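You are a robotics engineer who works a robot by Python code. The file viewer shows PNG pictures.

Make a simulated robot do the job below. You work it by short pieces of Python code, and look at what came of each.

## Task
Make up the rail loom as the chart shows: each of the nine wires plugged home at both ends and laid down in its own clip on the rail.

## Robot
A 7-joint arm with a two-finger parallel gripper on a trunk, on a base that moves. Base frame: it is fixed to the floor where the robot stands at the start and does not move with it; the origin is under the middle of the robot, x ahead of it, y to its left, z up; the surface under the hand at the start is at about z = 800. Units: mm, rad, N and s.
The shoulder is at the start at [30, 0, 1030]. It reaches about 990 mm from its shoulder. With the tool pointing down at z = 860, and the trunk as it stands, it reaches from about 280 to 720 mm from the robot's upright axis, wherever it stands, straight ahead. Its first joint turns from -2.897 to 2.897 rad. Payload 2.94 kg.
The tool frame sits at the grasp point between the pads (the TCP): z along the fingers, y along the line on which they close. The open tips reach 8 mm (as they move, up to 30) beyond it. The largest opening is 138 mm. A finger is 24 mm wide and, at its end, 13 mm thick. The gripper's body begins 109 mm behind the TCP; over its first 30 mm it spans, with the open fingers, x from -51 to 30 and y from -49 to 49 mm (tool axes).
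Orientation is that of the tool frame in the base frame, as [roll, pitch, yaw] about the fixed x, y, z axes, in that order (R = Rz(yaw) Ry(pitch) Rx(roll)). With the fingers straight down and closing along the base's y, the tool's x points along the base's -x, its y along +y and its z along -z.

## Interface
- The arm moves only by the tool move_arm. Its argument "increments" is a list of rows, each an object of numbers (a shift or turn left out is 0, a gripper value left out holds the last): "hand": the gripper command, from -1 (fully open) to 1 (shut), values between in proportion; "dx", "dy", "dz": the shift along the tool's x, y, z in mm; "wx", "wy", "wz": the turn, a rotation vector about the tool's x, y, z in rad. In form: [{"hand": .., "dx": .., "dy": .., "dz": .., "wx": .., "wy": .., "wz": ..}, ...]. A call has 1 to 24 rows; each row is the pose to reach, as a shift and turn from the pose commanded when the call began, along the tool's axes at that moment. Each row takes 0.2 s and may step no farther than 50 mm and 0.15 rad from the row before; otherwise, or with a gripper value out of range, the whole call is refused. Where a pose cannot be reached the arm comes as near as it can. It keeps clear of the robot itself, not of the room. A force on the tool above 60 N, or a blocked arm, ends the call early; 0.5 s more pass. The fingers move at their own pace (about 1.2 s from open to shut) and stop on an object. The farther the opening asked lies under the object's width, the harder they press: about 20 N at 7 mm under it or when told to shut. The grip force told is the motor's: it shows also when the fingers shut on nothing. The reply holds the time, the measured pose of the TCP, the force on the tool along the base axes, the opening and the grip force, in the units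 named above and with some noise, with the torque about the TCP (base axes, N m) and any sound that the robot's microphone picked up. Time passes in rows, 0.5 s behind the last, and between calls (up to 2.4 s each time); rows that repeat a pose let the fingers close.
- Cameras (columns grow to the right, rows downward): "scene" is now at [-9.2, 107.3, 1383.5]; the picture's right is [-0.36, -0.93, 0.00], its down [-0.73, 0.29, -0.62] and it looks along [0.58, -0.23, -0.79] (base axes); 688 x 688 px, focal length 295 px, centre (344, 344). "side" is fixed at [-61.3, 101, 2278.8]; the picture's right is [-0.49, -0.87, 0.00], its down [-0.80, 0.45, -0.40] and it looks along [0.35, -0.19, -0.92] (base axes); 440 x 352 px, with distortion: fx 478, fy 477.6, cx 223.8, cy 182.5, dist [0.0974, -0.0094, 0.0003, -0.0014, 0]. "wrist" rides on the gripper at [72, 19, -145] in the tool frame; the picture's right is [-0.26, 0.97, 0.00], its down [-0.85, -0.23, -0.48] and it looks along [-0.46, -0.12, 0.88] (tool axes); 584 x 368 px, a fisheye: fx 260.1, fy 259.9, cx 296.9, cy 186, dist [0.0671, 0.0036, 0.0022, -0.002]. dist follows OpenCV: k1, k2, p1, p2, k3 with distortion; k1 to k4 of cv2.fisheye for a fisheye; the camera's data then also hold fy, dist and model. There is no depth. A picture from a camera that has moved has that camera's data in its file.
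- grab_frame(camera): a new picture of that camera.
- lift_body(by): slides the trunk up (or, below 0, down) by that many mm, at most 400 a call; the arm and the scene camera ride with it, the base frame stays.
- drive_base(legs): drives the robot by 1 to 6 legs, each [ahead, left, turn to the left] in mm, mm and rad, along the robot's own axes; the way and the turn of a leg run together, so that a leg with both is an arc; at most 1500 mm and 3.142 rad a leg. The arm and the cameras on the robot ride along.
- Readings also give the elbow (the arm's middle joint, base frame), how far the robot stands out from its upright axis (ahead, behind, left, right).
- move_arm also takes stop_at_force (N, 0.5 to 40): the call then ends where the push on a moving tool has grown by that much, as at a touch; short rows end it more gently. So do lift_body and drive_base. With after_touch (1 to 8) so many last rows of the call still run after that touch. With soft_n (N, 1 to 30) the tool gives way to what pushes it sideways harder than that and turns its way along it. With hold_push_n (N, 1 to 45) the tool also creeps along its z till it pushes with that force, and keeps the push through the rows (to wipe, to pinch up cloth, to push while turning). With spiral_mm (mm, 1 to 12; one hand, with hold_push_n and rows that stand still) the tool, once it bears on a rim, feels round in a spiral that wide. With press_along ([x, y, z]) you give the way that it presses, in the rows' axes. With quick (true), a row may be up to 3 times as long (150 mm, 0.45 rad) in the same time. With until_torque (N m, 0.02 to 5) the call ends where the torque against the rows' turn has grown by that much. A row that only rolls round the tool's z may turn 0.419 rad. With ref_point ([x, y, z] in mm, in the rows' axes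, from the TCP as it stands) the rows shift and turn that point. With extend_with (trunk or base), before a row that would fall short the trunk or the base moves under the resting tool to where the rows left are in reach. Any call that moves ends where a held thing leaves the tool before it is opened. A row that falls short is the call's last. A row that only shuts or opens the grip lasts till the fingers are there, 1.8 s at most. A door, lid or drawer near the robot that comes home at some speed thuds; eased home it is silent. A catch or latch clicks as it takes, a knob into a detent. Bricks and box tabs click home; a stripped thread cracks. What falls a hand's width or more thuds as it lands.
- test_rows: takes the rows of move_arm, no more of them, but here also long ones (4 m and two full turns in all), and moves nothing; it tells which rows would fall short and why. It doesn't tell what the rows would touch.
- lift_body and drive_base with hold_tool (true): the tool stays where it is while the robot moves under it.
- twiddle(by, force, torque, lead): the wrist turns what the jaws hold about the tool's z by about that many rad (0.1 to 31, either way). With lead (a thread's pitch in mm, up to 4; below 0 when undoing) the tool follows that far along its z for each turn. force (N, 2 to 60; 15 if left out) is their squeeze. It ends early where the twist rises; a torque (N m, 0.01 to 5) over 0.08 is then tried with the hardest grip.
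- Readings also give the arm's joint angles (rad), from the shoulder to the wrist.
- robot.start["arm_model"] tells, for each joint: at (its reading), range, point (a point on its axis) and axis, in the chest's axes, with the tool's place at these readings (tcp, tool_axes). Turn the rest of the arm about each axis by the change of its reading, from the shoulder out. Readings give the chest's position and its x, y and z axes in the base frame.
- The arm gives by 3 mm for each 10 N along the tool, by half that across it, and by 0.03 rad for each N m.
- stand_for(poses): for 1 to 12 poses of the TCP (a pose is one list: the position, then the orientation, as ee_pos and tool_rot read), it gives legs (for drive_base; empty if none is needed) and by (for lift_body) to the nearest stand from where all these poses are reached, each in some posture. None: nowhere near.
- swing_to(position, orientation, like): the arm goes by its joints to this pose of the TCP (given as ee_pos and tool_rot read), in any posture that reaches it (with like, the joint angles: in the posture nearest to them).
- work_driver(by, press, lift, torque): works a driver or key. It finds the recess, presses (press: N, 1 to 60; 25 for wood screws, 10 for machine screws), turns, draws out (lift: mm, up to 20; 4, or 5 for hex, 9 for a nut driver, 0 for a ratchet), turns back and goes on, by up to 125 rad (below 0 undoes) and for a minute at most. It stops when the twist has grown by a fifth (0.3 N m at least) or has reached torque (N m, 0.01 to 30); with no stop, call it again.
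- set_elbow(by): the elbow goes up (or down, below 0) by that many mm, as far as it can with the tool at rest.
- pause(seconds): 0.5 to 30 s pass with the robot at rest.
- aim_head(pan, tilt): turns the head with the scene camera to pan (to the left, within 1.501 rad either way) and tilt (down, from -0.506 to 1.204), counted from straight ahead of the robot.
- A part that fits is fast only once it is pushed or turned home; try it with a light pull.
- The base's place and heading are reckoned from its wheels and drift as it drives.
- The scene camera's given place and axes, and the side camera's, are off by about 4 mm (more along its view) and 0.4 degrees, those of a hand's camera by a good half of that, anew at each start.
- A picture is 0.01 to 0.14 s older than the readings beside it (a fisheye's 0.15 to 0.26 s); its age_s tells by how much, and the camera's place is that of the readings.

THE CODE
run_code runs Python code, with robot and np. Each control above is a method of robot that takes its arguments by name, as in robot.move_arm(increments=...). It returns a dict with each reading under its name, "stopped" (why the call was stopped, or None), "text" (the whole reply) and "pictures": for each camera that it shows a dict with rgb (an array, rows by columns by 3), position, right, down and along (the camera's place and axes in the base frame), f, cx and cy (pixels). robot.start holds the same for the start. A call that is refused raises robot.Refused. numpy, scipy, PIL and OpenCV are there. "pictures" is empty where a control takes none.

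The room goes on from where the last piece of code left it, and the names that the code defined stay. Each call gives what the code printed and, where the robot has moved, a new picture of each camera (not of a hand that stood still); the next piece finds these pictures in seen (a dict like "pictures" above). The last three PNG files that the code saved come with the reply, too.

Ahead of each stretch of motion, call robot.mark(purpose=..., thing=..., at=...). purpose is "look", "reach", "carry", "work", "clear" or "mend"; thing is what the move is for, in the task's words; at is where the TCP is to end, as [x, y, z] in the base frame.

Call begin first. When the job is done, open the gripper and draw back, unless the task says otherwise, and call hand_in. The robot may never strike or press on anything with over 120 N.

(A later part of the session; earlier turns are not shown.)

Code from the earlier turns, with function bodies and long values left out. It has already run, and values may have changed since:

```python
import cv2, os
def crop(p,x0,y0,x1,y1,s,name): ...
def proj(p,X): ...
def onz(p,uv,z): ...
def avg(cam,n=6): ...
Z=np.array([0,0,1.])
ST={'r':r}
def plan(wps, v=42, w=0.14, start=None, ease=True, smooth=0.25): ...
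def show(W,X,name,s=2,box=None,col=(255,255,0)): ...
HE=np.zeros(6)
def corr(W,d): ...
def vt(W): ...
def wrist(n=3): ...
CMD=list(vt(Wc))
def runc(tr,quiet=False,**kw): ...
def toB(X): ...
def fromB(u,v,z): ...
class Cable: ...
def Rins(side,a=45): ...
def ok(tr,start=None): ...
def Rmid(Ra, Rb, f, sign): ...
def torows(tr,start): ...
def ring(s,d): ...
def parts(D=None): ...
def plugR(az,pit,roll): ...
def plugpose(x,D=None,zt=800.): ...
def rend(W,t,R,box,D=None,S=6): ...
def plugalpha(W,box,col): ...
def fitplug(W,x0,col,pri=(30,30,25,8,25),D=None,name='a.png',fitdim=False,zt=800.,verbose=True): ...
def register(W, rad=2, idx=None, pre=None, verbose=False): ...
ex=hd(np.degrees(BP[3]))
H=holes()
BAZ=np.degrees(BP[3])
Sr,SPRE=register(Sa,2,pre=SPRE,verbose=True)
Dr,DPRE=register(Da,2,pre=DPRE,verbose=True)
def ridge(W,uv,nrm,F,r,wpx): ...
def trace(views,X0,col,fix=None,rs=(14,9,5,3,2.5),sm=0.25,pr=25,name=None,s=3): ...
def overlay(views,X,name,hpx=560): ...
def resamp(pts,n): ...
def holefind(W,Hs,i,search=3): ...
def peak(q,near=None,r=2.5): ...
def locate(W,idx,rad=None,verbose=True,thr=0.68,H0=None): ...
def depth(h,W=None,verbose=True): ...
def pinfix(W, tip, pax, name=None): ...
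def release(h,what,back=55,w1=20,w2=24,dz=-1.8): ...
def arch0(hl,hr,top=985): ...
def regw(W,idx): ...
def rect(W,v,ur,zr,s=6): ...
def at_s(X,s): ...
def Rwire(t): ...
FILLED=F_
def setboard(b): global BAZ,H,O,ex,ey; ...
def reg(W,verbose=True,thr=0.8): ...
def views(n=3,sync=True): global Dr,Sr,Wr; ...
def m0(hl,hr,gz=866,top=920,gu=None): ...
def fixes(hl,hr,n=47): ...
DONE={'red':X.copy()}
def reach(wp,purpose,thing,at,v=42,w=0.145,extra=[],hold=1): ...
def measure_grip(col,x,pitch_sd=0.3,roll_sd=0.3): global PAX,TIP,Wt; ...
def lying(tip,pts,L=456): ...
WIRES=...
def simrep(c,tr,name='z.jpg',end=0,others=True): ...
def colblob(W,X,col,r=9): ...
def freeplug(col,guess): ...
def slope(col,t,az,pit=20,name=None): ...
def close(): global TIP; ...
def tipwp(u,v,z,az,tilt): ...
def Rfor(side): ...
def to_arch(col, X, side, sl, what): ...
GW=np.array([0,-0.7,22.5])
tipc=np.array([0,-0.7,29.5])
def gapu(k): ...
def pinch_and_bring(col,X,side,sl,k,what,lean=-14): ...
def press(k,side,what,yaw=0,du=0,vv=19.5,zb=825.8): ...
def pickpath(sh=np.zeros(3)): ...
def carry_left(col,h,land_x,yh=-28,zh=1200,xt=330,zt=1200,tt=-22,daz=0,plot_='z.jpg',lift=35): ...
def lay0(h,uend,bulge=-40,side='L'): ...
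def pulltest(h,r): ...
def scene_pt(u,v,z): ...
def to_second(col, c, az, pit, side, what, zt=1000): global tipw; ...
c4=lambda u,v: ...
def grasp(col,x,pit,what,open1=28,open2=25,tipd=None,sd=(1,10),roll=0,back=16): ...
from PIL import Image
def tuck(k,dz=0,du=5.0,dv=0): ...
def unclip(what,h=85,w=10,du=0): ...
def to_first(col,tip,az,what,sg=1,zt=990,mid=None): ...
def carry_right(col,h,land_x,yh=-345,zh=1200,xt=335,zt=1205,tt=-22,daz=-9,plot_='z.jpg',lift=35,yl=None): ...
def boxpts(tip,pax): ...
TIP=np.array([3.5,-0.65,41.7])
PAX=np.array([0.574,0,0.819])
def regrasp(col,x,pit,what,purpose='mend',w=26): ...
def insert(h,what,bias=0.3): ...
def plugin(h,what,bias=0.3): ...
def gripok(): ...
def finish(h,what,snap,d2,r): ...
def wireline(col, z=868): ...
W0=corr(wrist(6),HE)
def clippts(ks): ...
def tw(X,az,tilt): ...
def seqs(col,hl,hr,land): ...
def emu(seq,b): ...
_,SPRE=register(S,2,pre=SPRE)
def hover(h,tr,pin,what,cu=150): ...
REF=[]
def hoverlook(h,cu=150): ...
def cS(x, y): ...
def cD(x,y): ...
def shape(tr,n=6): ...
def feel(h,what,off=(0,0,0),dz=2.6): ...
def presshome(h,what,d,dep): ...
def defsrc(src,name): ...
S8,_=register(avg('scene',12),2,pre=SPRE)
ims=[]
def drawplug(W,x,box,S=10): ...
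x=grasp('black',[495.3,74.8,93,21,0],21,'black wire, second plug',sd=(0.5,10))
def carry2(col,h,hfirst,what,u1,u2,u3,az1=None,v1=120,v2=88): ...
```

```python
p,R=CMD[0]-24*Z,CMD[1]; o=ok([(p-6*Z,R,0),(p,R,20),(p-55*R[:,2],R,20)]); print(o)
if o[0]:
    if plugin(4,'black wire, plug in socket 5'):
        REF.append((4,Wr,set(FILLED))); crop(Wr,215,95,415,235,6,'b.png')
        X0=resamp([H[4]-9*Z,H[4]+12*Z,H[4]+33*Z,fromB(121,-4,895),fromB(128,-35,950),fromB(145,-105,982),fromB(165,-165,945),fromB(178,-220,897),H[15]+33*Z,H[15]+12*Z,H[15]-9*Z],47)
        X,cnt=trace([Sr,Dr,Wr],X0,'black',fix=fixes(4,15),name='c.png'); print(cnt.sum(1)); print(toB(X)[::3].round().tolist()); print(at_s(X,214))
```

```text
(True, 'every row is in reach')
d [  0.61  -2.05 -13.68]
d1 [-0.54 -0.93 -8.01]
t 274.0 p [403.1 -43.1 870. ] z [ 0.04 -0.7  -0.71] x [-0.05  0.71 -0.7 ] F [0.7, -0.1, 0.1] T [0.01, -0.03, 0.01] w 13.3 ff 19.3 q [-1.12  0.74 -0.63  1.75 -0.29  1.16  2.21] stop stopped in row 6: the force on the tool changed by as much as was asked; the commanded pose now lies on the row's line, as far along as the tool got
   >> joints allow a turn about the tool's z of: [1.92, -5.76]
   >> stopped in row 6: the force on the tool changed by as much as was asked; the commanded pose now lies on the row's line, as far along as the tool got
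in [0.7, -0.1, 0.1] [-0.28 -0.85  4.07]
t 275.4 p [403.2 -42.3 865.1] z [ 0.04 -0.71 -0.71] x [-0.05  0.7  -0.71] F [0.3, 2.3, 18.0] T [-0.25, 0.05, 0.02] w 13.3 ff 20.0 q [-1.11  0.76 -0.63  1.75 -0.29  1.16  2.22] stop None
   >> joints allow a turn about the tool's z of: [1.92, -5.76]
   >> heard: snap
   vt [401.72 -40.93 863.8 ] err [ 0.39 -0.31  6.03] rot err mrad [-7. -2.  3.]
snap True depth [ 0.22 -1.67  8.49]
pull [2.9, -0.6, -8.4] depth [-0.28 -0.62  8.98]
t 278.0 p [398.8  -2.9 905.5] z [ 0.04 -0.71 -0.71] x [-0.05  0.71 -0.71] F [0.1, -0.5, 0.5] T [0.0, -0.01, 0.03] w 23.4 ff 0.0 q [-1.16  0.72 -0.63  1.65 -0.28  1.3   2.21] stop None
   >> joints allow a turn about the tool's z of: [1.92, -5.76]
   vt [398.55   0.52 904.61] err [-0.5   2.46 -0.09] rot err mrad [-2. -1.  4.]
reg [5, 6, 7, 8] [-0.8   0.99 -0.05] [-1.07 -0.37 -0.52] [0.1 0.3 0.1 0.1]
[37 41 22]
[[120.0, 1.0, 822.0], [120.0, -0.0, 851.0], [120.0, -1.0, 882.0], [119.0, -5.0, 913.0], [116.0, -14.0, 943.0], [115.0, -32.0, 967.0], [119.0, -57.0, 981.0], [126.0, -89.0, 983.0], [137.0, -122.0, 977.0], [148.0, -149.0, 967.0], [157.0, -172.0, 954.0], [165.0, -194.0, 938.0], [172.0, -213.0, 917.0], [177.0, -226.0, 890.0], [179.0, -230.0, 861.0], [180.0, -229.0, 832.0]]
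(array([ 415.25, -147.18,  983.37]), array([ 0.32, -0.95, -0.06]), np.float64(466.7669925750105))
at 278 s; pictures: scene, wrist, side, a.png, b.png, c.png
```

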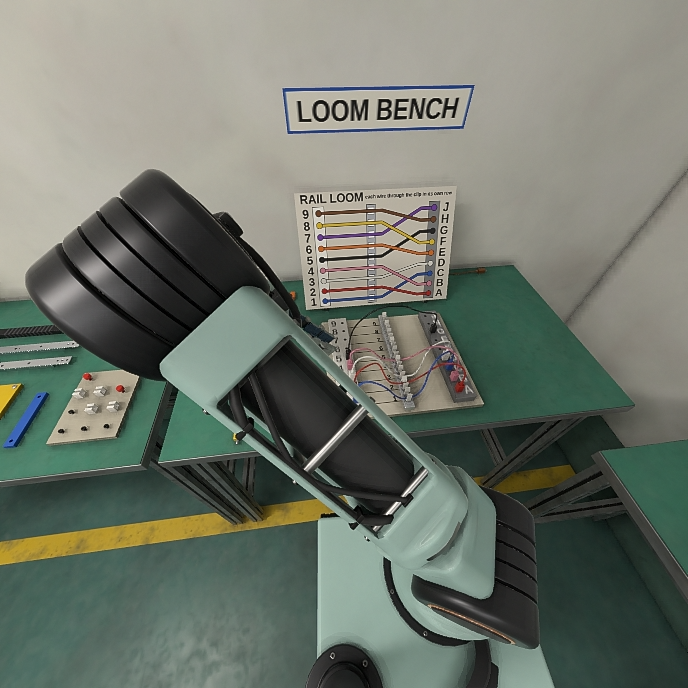

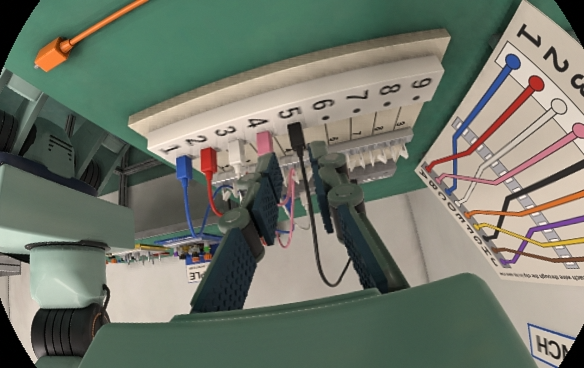

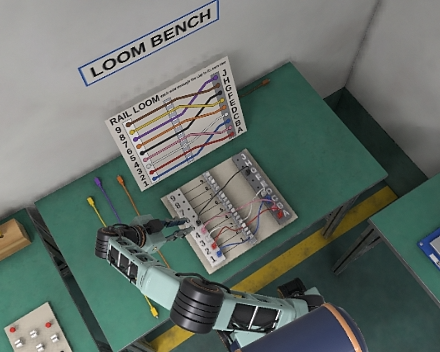

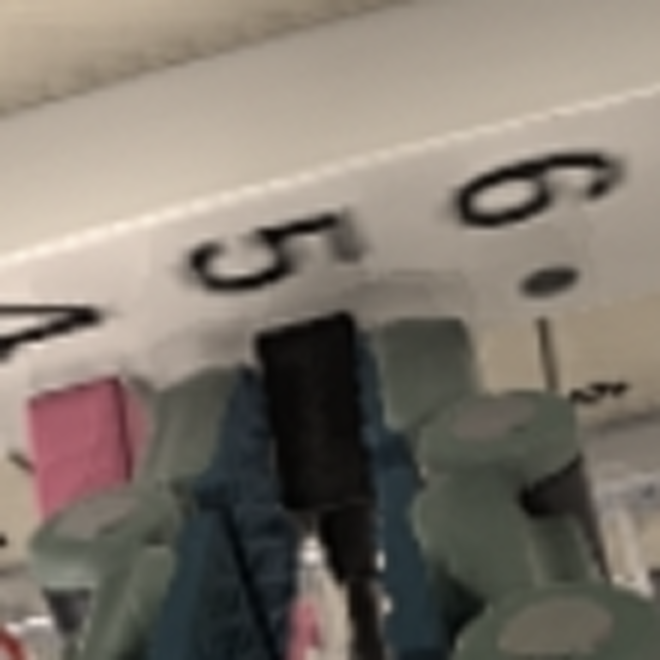

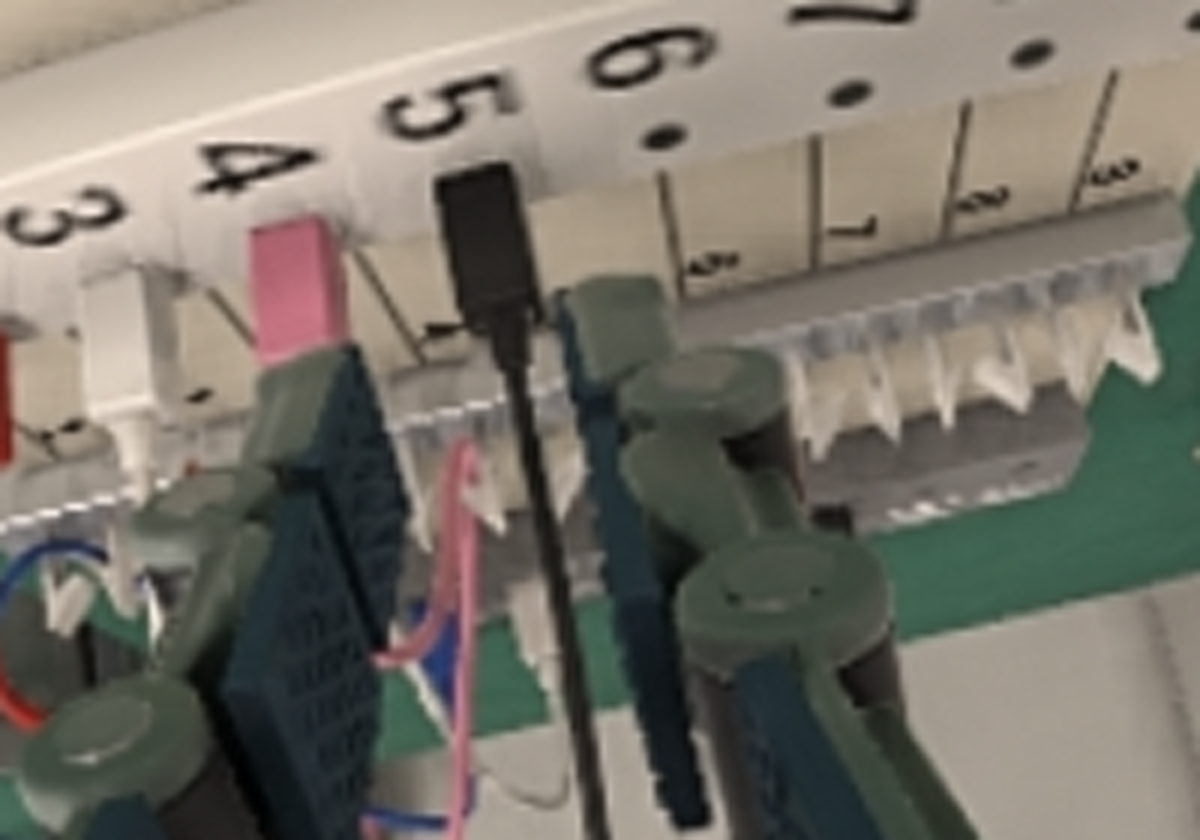

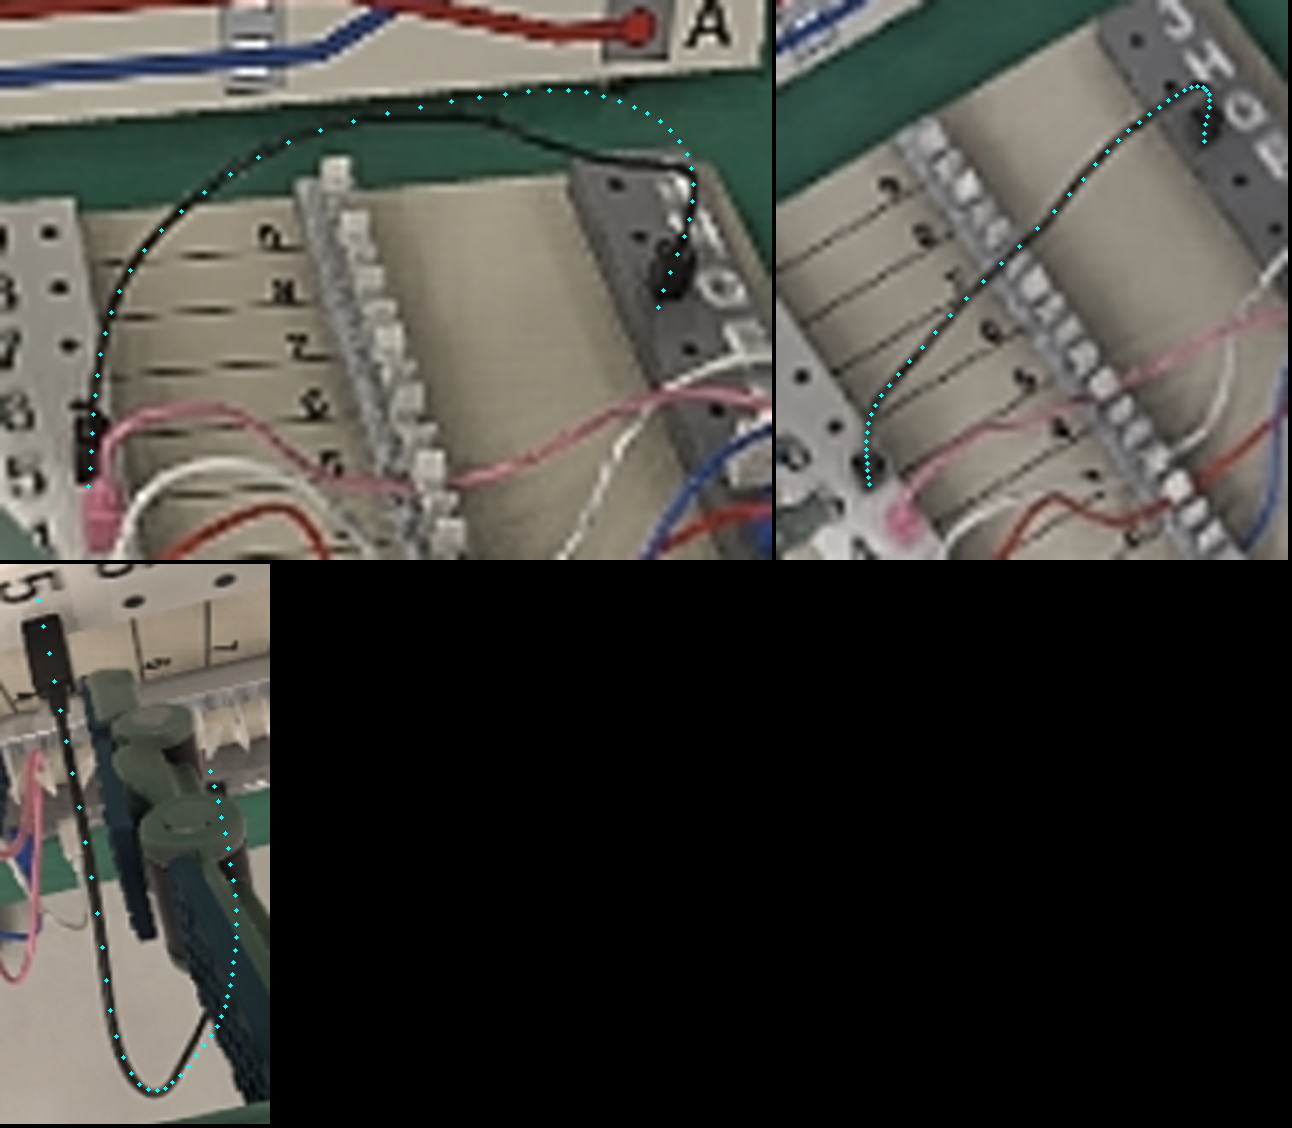

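```python
X0=X.copy(); i=np.arange(47); g=np.exp(-((i-33)/6.)**2); X0[:,2]-=27*g; X0+=np.outer(6*g,ex); X0[:,2]+=3*np.exp(-((i-16)/5.)**2)
X,cnt=trace([Sr,Dr,Wr],X0,'black',fix=fixes(4,15),rs=(7,5,3,2.5),name='c.png'); print(cnt.sum(1)); print(at_s(X,214))
r=to_arch('black',X,'L',214,'black wire, its middle for clip 5')
views(); X,cnt=trace([Sr,Dr,Wr],X,'black',fix=fixes(4,15),rs=(6,4,3,2.5),name='b.png'); print(cnt.sum(1)); print(toB(at_s(X,233)[0]),at_s(X,233))
```

```text
[43 43 27]
(array([ 415.3 , -145.91,  982.83]), array([ 0.33, -0.93, -0.19]), np.float64(462.884547072501))
grip [[ 131.13 -103.32  977.13]] [-0.39  0.83  0.39] L 462.884547072501
t 280.5 p [ 430.2 -187.7 1027. ] z [-0.16  0.36 -0.92] x [-0.39  0.83  0.39] F [0.2, 0.8, 0.1] T [0.02, 0.0, 0.04] w 29.0 ff 0.0 q [-0.18  0.42 -0.6   1.52  0.5   1.59  0.65] stop None
   >> joints allow a turn about the tool's z of: [2.793, -3.84]
   vt [ 430.26 -186.97 1027.65] err [-1.73 -4.95 -0.54] rot err mrad [ 4. -2. -3.]
reg [5, 6, 7, 8, 13, 14] [0.2  0.5  0.84] [-1.21  0.14 -1.05] [0.1 0.  0.  0.  0.  0. ]
[42 40 37]
[[ 131.46 -103.31  976.81]] (array([ 422.39, -162.62,  976.81]), array([ 0.4 , -0.81, -0.42]), np.float64(463.1400457729878))
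at 280 s; pictures: scene, wrist, side, c.png, b.png
```

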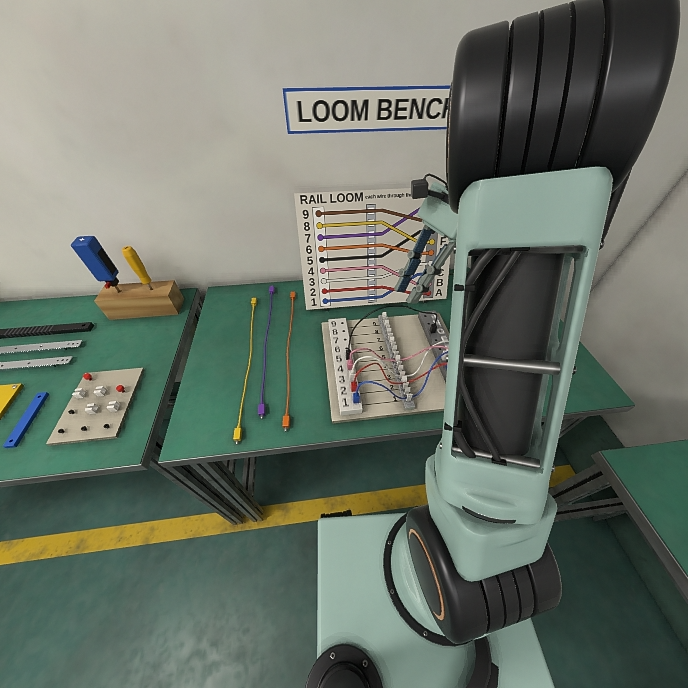

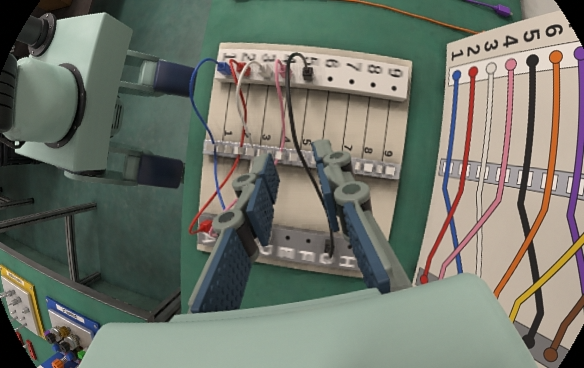

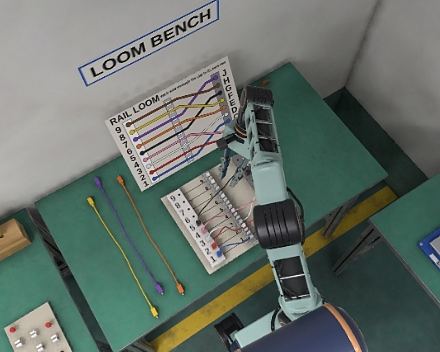

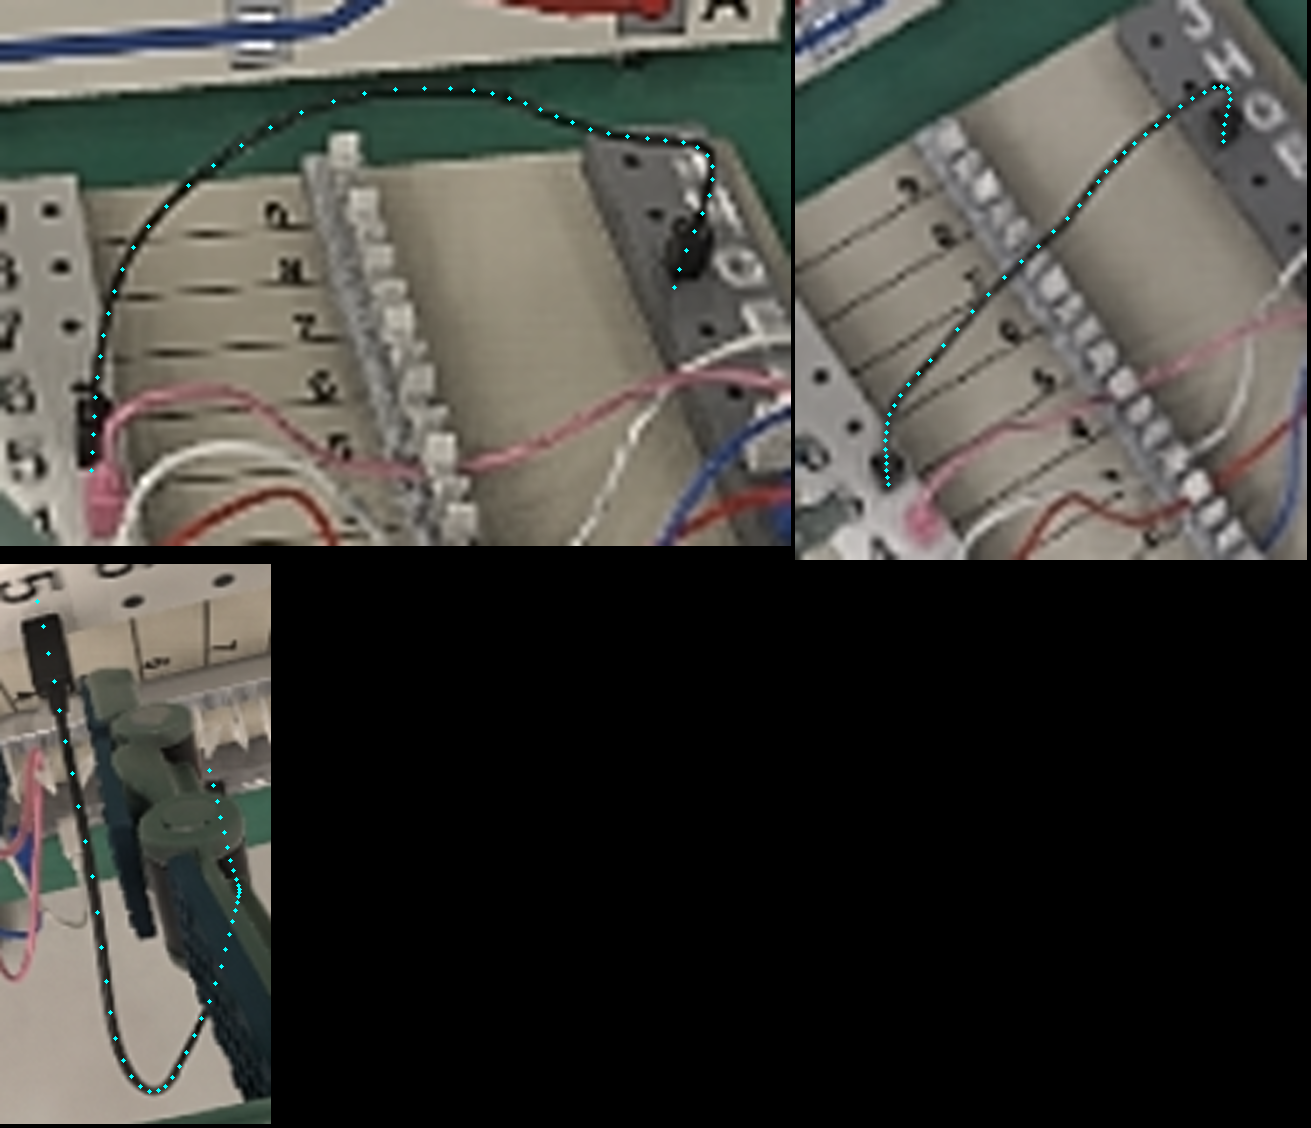

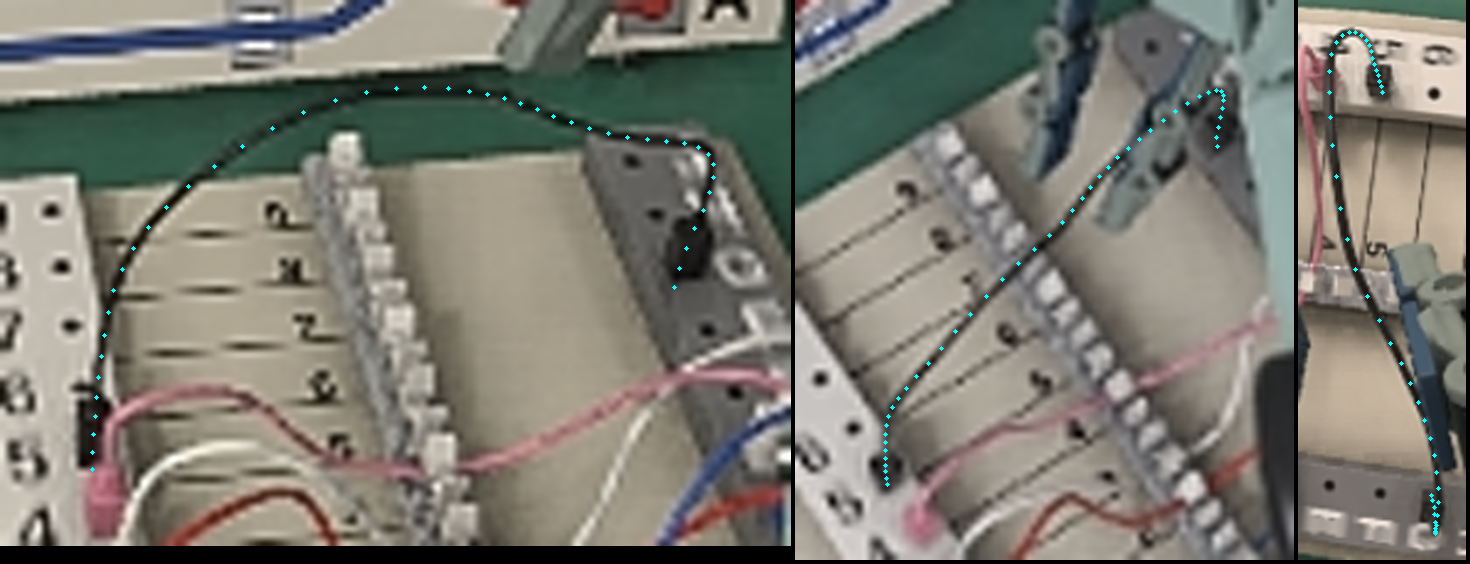

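```python
def cliplook(k,side):
    global W0
    views(4); W0=corr(wrist(4),HE)
    for W in (W0,Wr):
        p,R=vt(W); print('tips',toB(p+R@tipc)[0])
    p,R=vt(Wr); g=toB(p+R@GW)[0]; sg=1 if side=='L' else -1
    P=np.r_[clippts([j for j in (k-1,k,k+1) if 0<=j<9]),[fromB(gapu(k),v,g[2]+1) for v in (-125,-120,-115,-110,-105)]]
    show(Wr,P,'a.png',9,(235,85,345,180))
    c=proj(Sr,fromB(30*k,-100,860)[None])[0]; crop(Sr,int(c[0])-80,int(c[1])-55,int(c[0])+90,int(c[1])+60,6,'b.png')
def wl(uvs):
    p,R=vt(Wr); z=toB(p+R@GW)[0][2]
    print([toB(onz(Wr,np.array([235+(x+.5)/9-.5,85+(y+.5)/9-.5]),z+i*0.8))[0].round(1).tolist() for i,(x,y) in enumerate(uvs)])
r=pinch_and_bring('black',X,'L',214,4,'black wire into clip 5',lean=-5)
cliplook(4,'L')
```

```text
t 282.2 p [ 427.  -171.9  997. ] z [-0.18  0.38 -0.91] x [-0.39  0.82  0.42] F [-0.4, 0.7, -0.6] T [-0.04, -0.03, -0.02] w 3.1 ff 20.0 q [-0.19  0.44 -0.57  1.59  0.52  1.53  0.63] stop None
   >> mean force: [0.16, 0.0, -0.01]
   >> joints allow a turn about the tool's z of: [2.793, -3.84]
   vt [ 426.68 -172.12  997.  ] err [-0.52 -1.31 -0.22] rot err mrad [  3.   0. -11.]
t 284.5 p [ 413.8 -191.5  890.9] z [-0.   -0.07 -1.  ] x [-0.06  1.   -0.07] F [0.4, -0.5, -0.2] T [0.01, 0.02, 0.01] w 3.1 ff 20.3 q [-0.56  0.38 -0.71  1.99  0.23  0.87  1.25] stop None
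   >> joints allow a turn about the tool's z of: [2.443, -4.712]
   vt [ 412.08 -190.28  891.07] err [-3.59  1.52 -0.36] rot err mrad [ 0.  4. -7.]
reg: too few holes
tips [ 120.02 -131.94  861.51]
tips [ 120.02 -131.94  861.51]
at 285 s; pictures: scene, wrist, side, a.png, b.png
```

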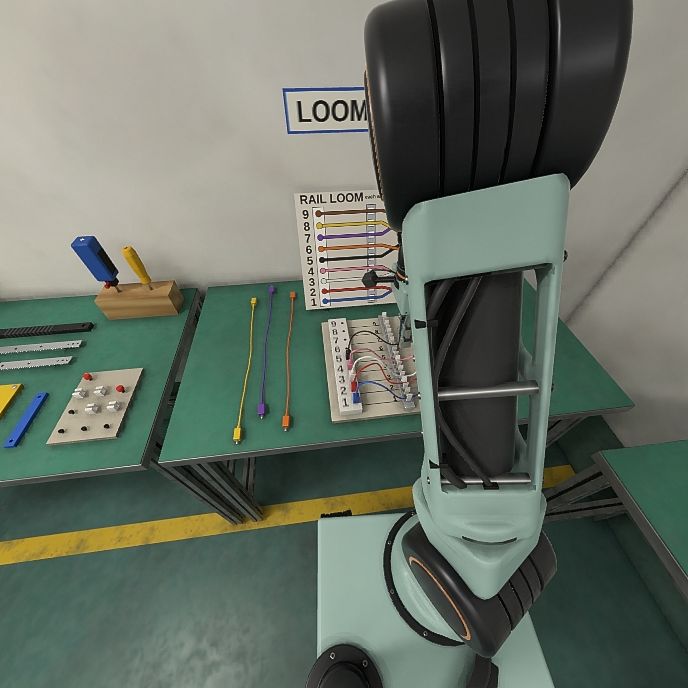

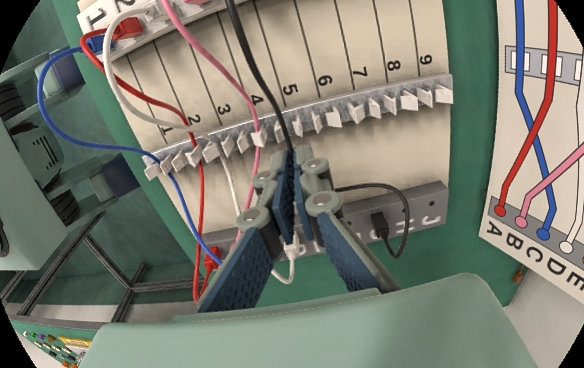

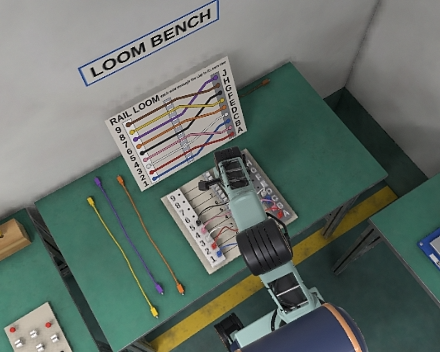

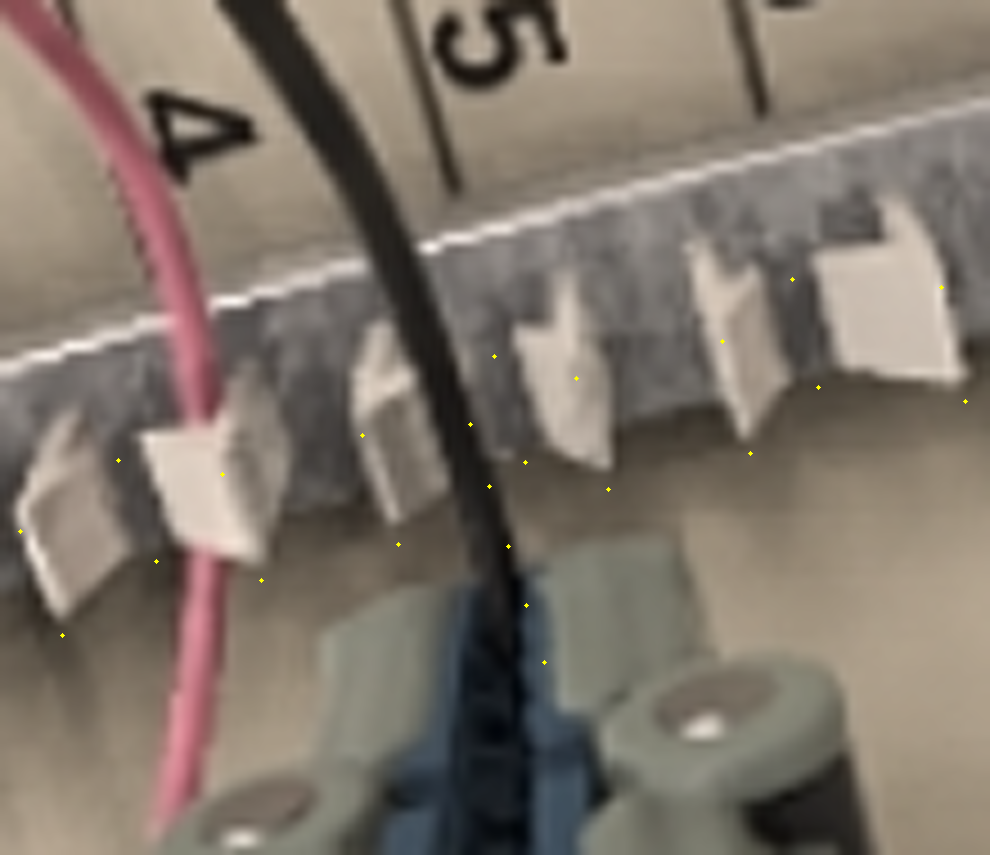

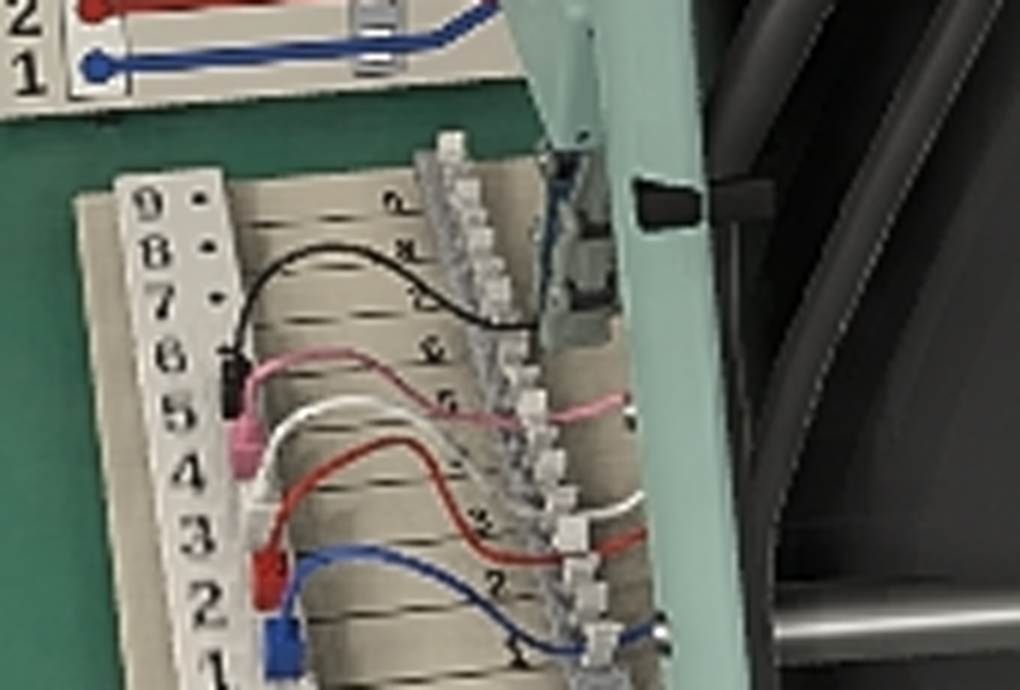

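```python
r=press(4,'L','black wire into clip 5',yaw=0,du=0.2,vv=20.3)
```

```text
t 287.0 p [ 416.1 -194.6  855.1] z [ 0.01 -0.07 -1.  ] x [-0.06  1.   -0.07] F [-0.3, -0.1, -0.6] T [0.0, 0.02, -0.03] w 3.1 ff 20.1 q [-0.51  0.44 -0.67  2.02  0.29  0.78  1.19] stop None
   >> joints allow a turn about the tool's z of: [2.443, -5.411]
   vt [ 415.34 -194.23  856.52] err [-0.62 -1.16  1.29] rot err mrad [ 2. -2. -5.]
reg [13, 17] [-0.04 -0.08  0.05] [-0.02 -0.25 -0.76] [0. 0.]
tips [[ 123.1  -136.01  826.89]]
at 287 s; pictures: scene, wrist, side, b.png
```

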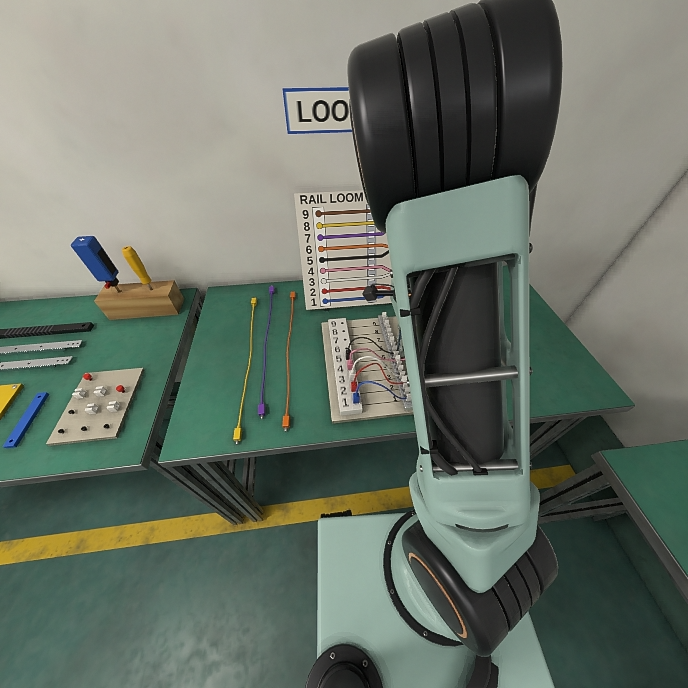

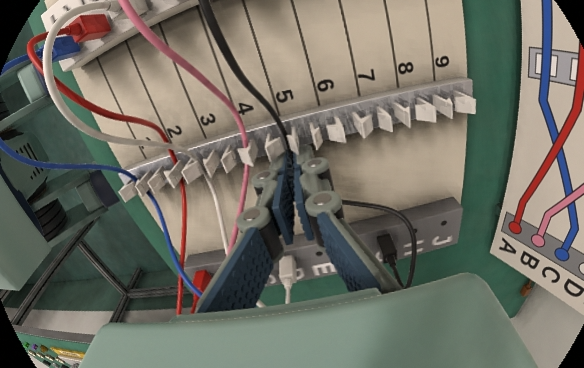

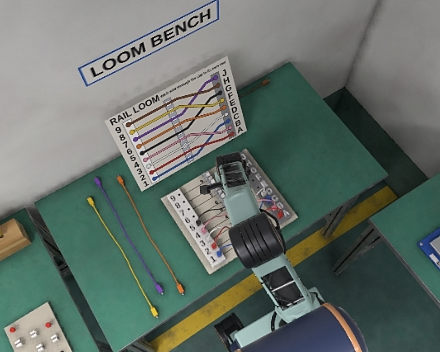

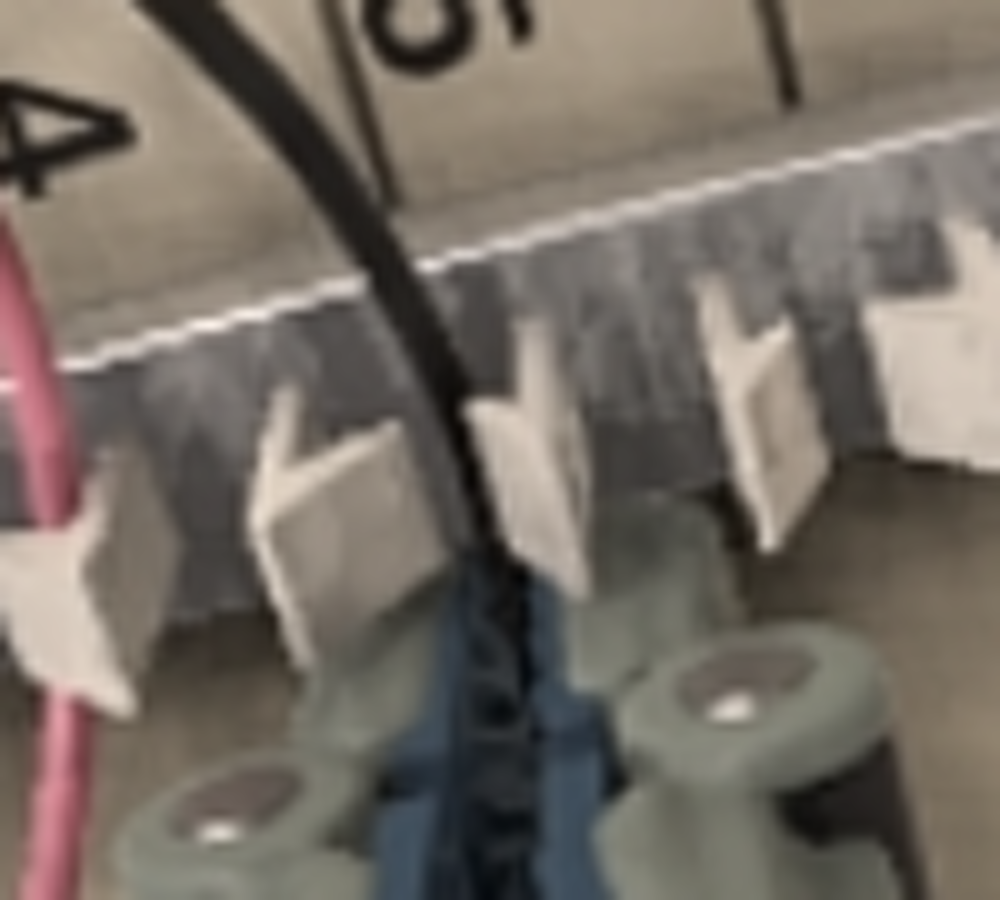

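```python
r=tuck(4,dz=-1.8,du=7.3,dv=-0.3)
```

```text
reg: too few holes
F [-0.7, -0.4, 0.2] tips [[ 118.57 -136.98  824.54]]
at 288 s; pictures: scene, wrist, side, b.png
```

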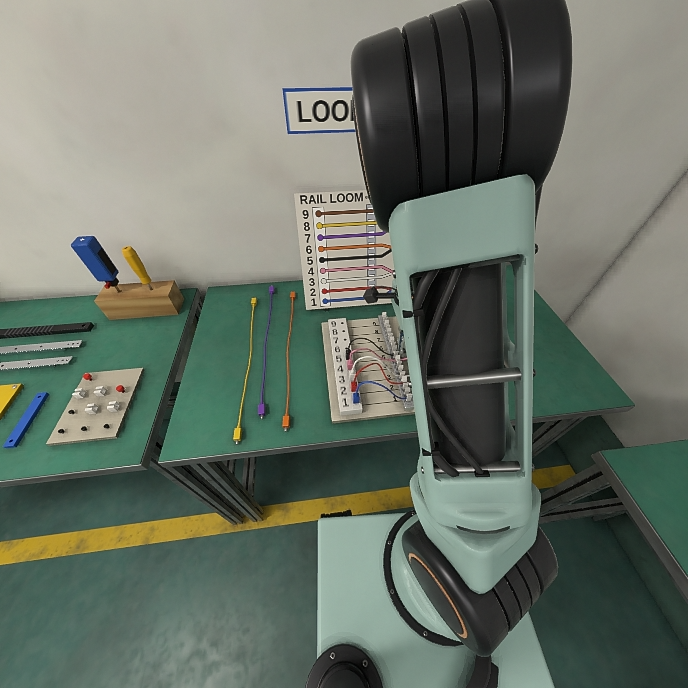

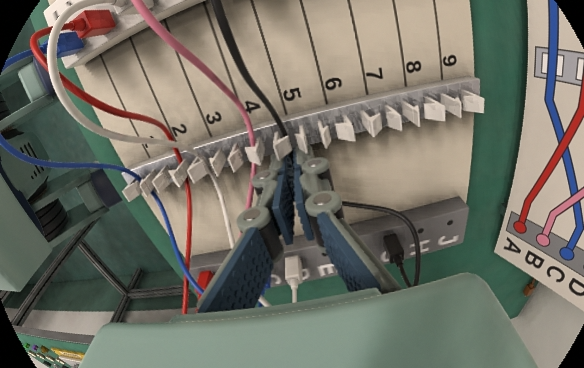

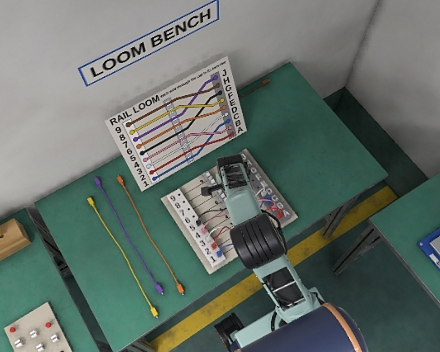

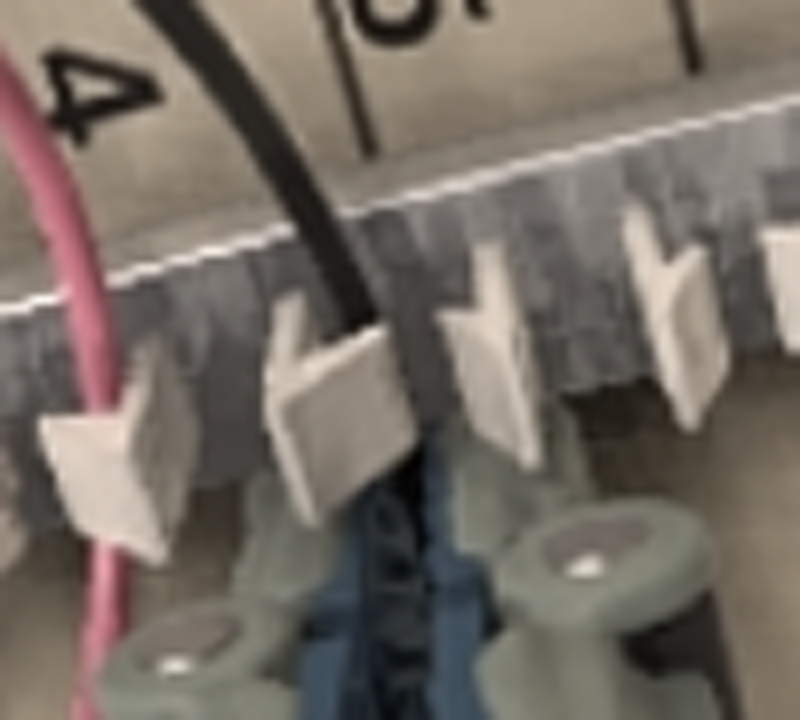

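```python
def unclip(what,h=85,w=10,pre=0):
    p,R=CMD[0]+pre*ex,CMD[1]
    if pre: runc([(p,R,0)],quiet=True)
    robot.mark(purpose='clear',thing=what,at=(p+h*Z).round().tolist())
    tr=[(p+0.5*Z,R,w-1),(p+1*Z,R,w)]; ST['w']=w; tr+=plan([(p+35*Z,R,w),(p+h*Z,R,w+3)],start=(p+Z,R),v=25); r=runc(tr+[tr[-1]]); views(); return r
r=unclip('black wire in clip 5',h=100,w=10,pre=-2)
crop(Wr,170,20,450,280,4,'a.png')
c=proj(Sr,fromB(120,-100,860)[None])[0]; crop(Sr,int(c[0])-80,int(c[1])-55,int(c[0])+90,int(c[1])+60,6,'b.png')
```

```text
t 290.9 p [ 403.2 -195.6  953.5] z [ 0.01 -0.07 -1.  ] x [-0.06  1.   -0.07] F [0.4, 0.5, -0.2] T [0.0, 0.02, 0.01] w 12.6 ff 0.0 q [-0.61  0.24 -0.75  1.94  0.11  1.02  1.32] stop None
   >> joints allow a turn about the tool's z of: [2.618, -4.538]
   vt [ 404.07 -194.89  954.34] err [-2.64 -0.86  0.91] rot err mrad [  2.  -3. -13.]
reg [14, 16, 17] [-0.89  0.39 -0.3 ] [-0.84 -1.18 -1.66] [0.2 0.2 0. ]
at 291 s; pictures: scene, wrist, side, a.png, b.png
```

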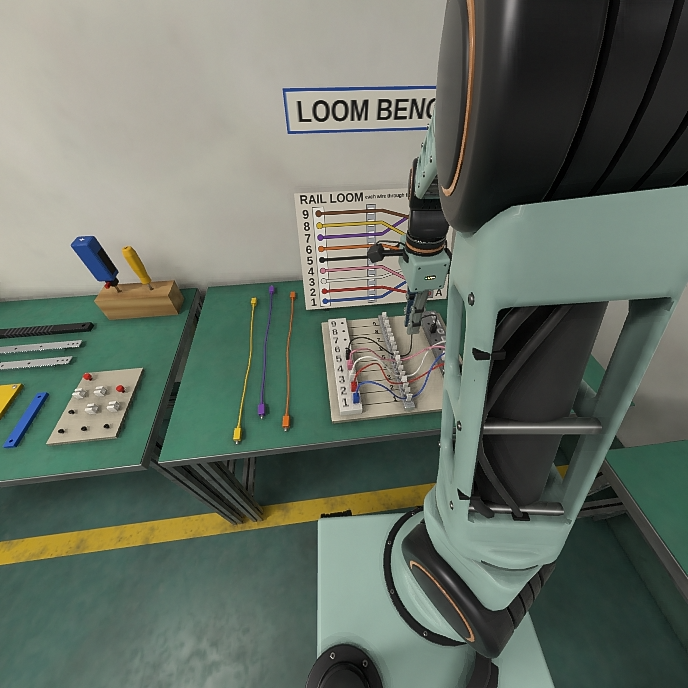

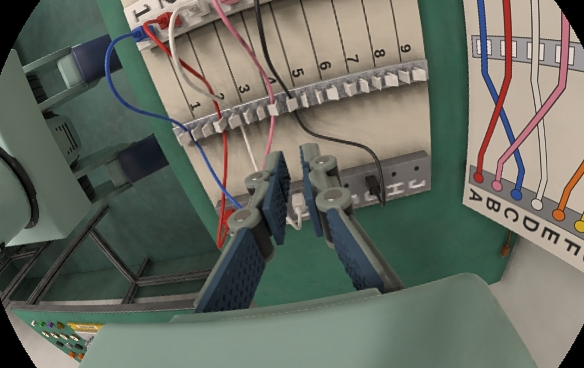

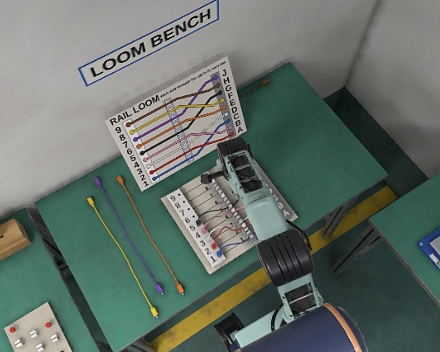

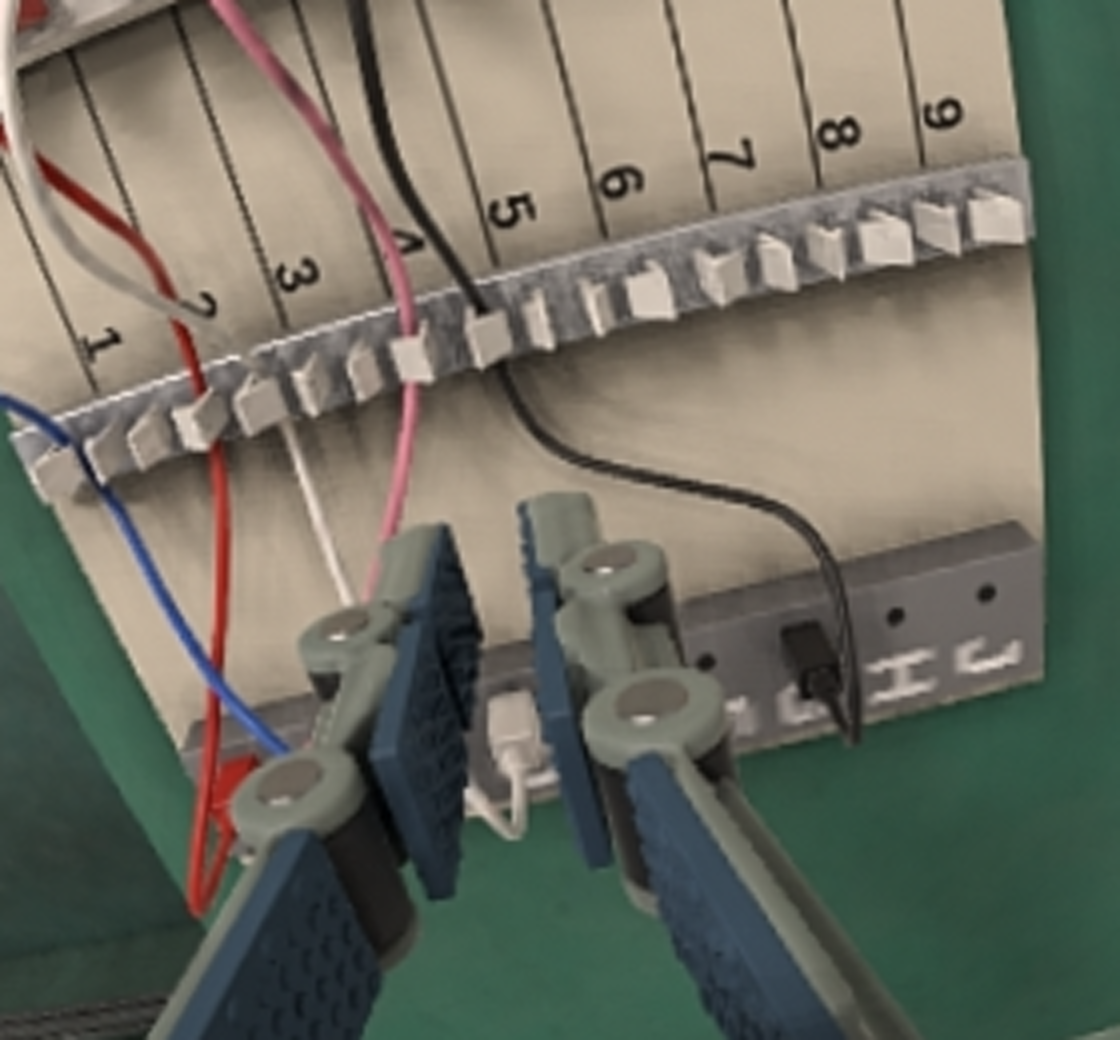

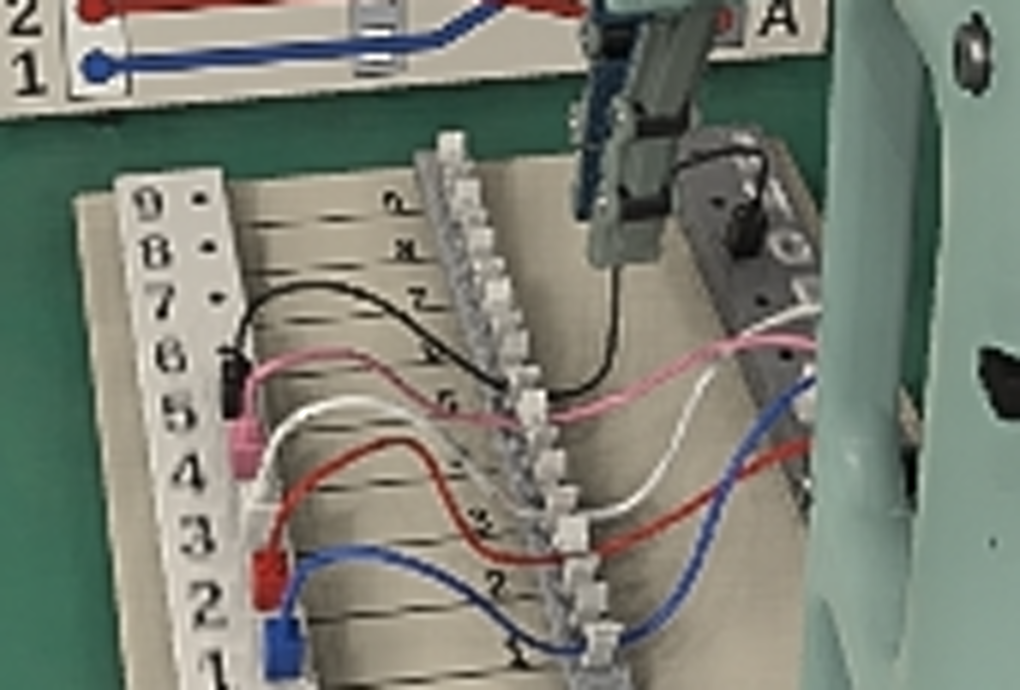

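```python
Wk=Wr
out=to_first('orange',np.array(WIRES['orange'][0]),182,'orange wire, near plug',sg=-1,zt=992); print(out[2])
X0=resamp([H[4]-9*Z,H[4]+12*Z,H[4]+33*Z,fromB(118,-8,895),fromB(112,-38,908),fromB(108,-70,880),fromB(112,-98,848),fromB(117,-115,837),fromB(122,-145,838),fromB(150,-165,858),fromB(178,-178,880),fromB(184,-205,893),fromB(181,-228,885),H[15]+33*Z,H[15]+12*Z,H[15]-9*Z],61)
Xk,cnt=trace([Sr,Dr,Wk],X0,'black',fix={0:H[4]-9*Z,-1:H[15]-9*Z},rs=(9,6,4,3),name='c.png'); DONE['black']=Xk; print(toB(Xk)[::3].round().tolist())
```

```text
t 294.2 p [278.6  83.3 869. ] z [-0.64 -0.02 -0.77] x [-0.77 -0.03  0.64] F [-0.5, -0.1, -1.0] T [0.02, 0.02, -0.01] w 33.0 ff 0.1 q [-0.65  0.68 -0.22  1.66  0.39  1.5   0.23] stop None
   >> joints allow a turn about the tool's z of: [3.316, -4.538]
   vt [279.57  84.43 870.18] err [ 2.3  -0.69  0.93] rot err mrad [-1.  0. -1.]
reg: too few holes
plug tip [234.69  80.62 806.24] az,pitch,roll [180.27   0.07   0.04] dims [] cost 0.37
[234.69  80.62 180.27   0.07   0.04]
[[120.0, -0.0, 822.0], [123.0, -3.0, 844.0], [124.0, -5.0, 866.0], [123.0, -9.0, 885.0], [118.0, -22.0, 899.0], [113.0, -41.0, 903.0], [111.0, -57.0, 892.0], [110.0, -71.0, 876.0], [111.0, -85.0, 858.0], [113.0, -101.0, 840.0], [115.0, -123.0, 826.0], [119.0, -146.0, 826.0], [135.0, -159.0, 836.0], [156.0, -163.0, 851.0], [172.0, -167.0, 867.0], [180.0, -180.0, 882.0], [181.0, -202.0, 892.0], [180.0, -223.0, 888.0], [178.0, -228.0, 867.0], [177.0, -230.0, 845.0], [180.0, -230.0, 822.0]]
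at 294 s; pictures: scene, wrist, side, a.png, b.png, c.png
```

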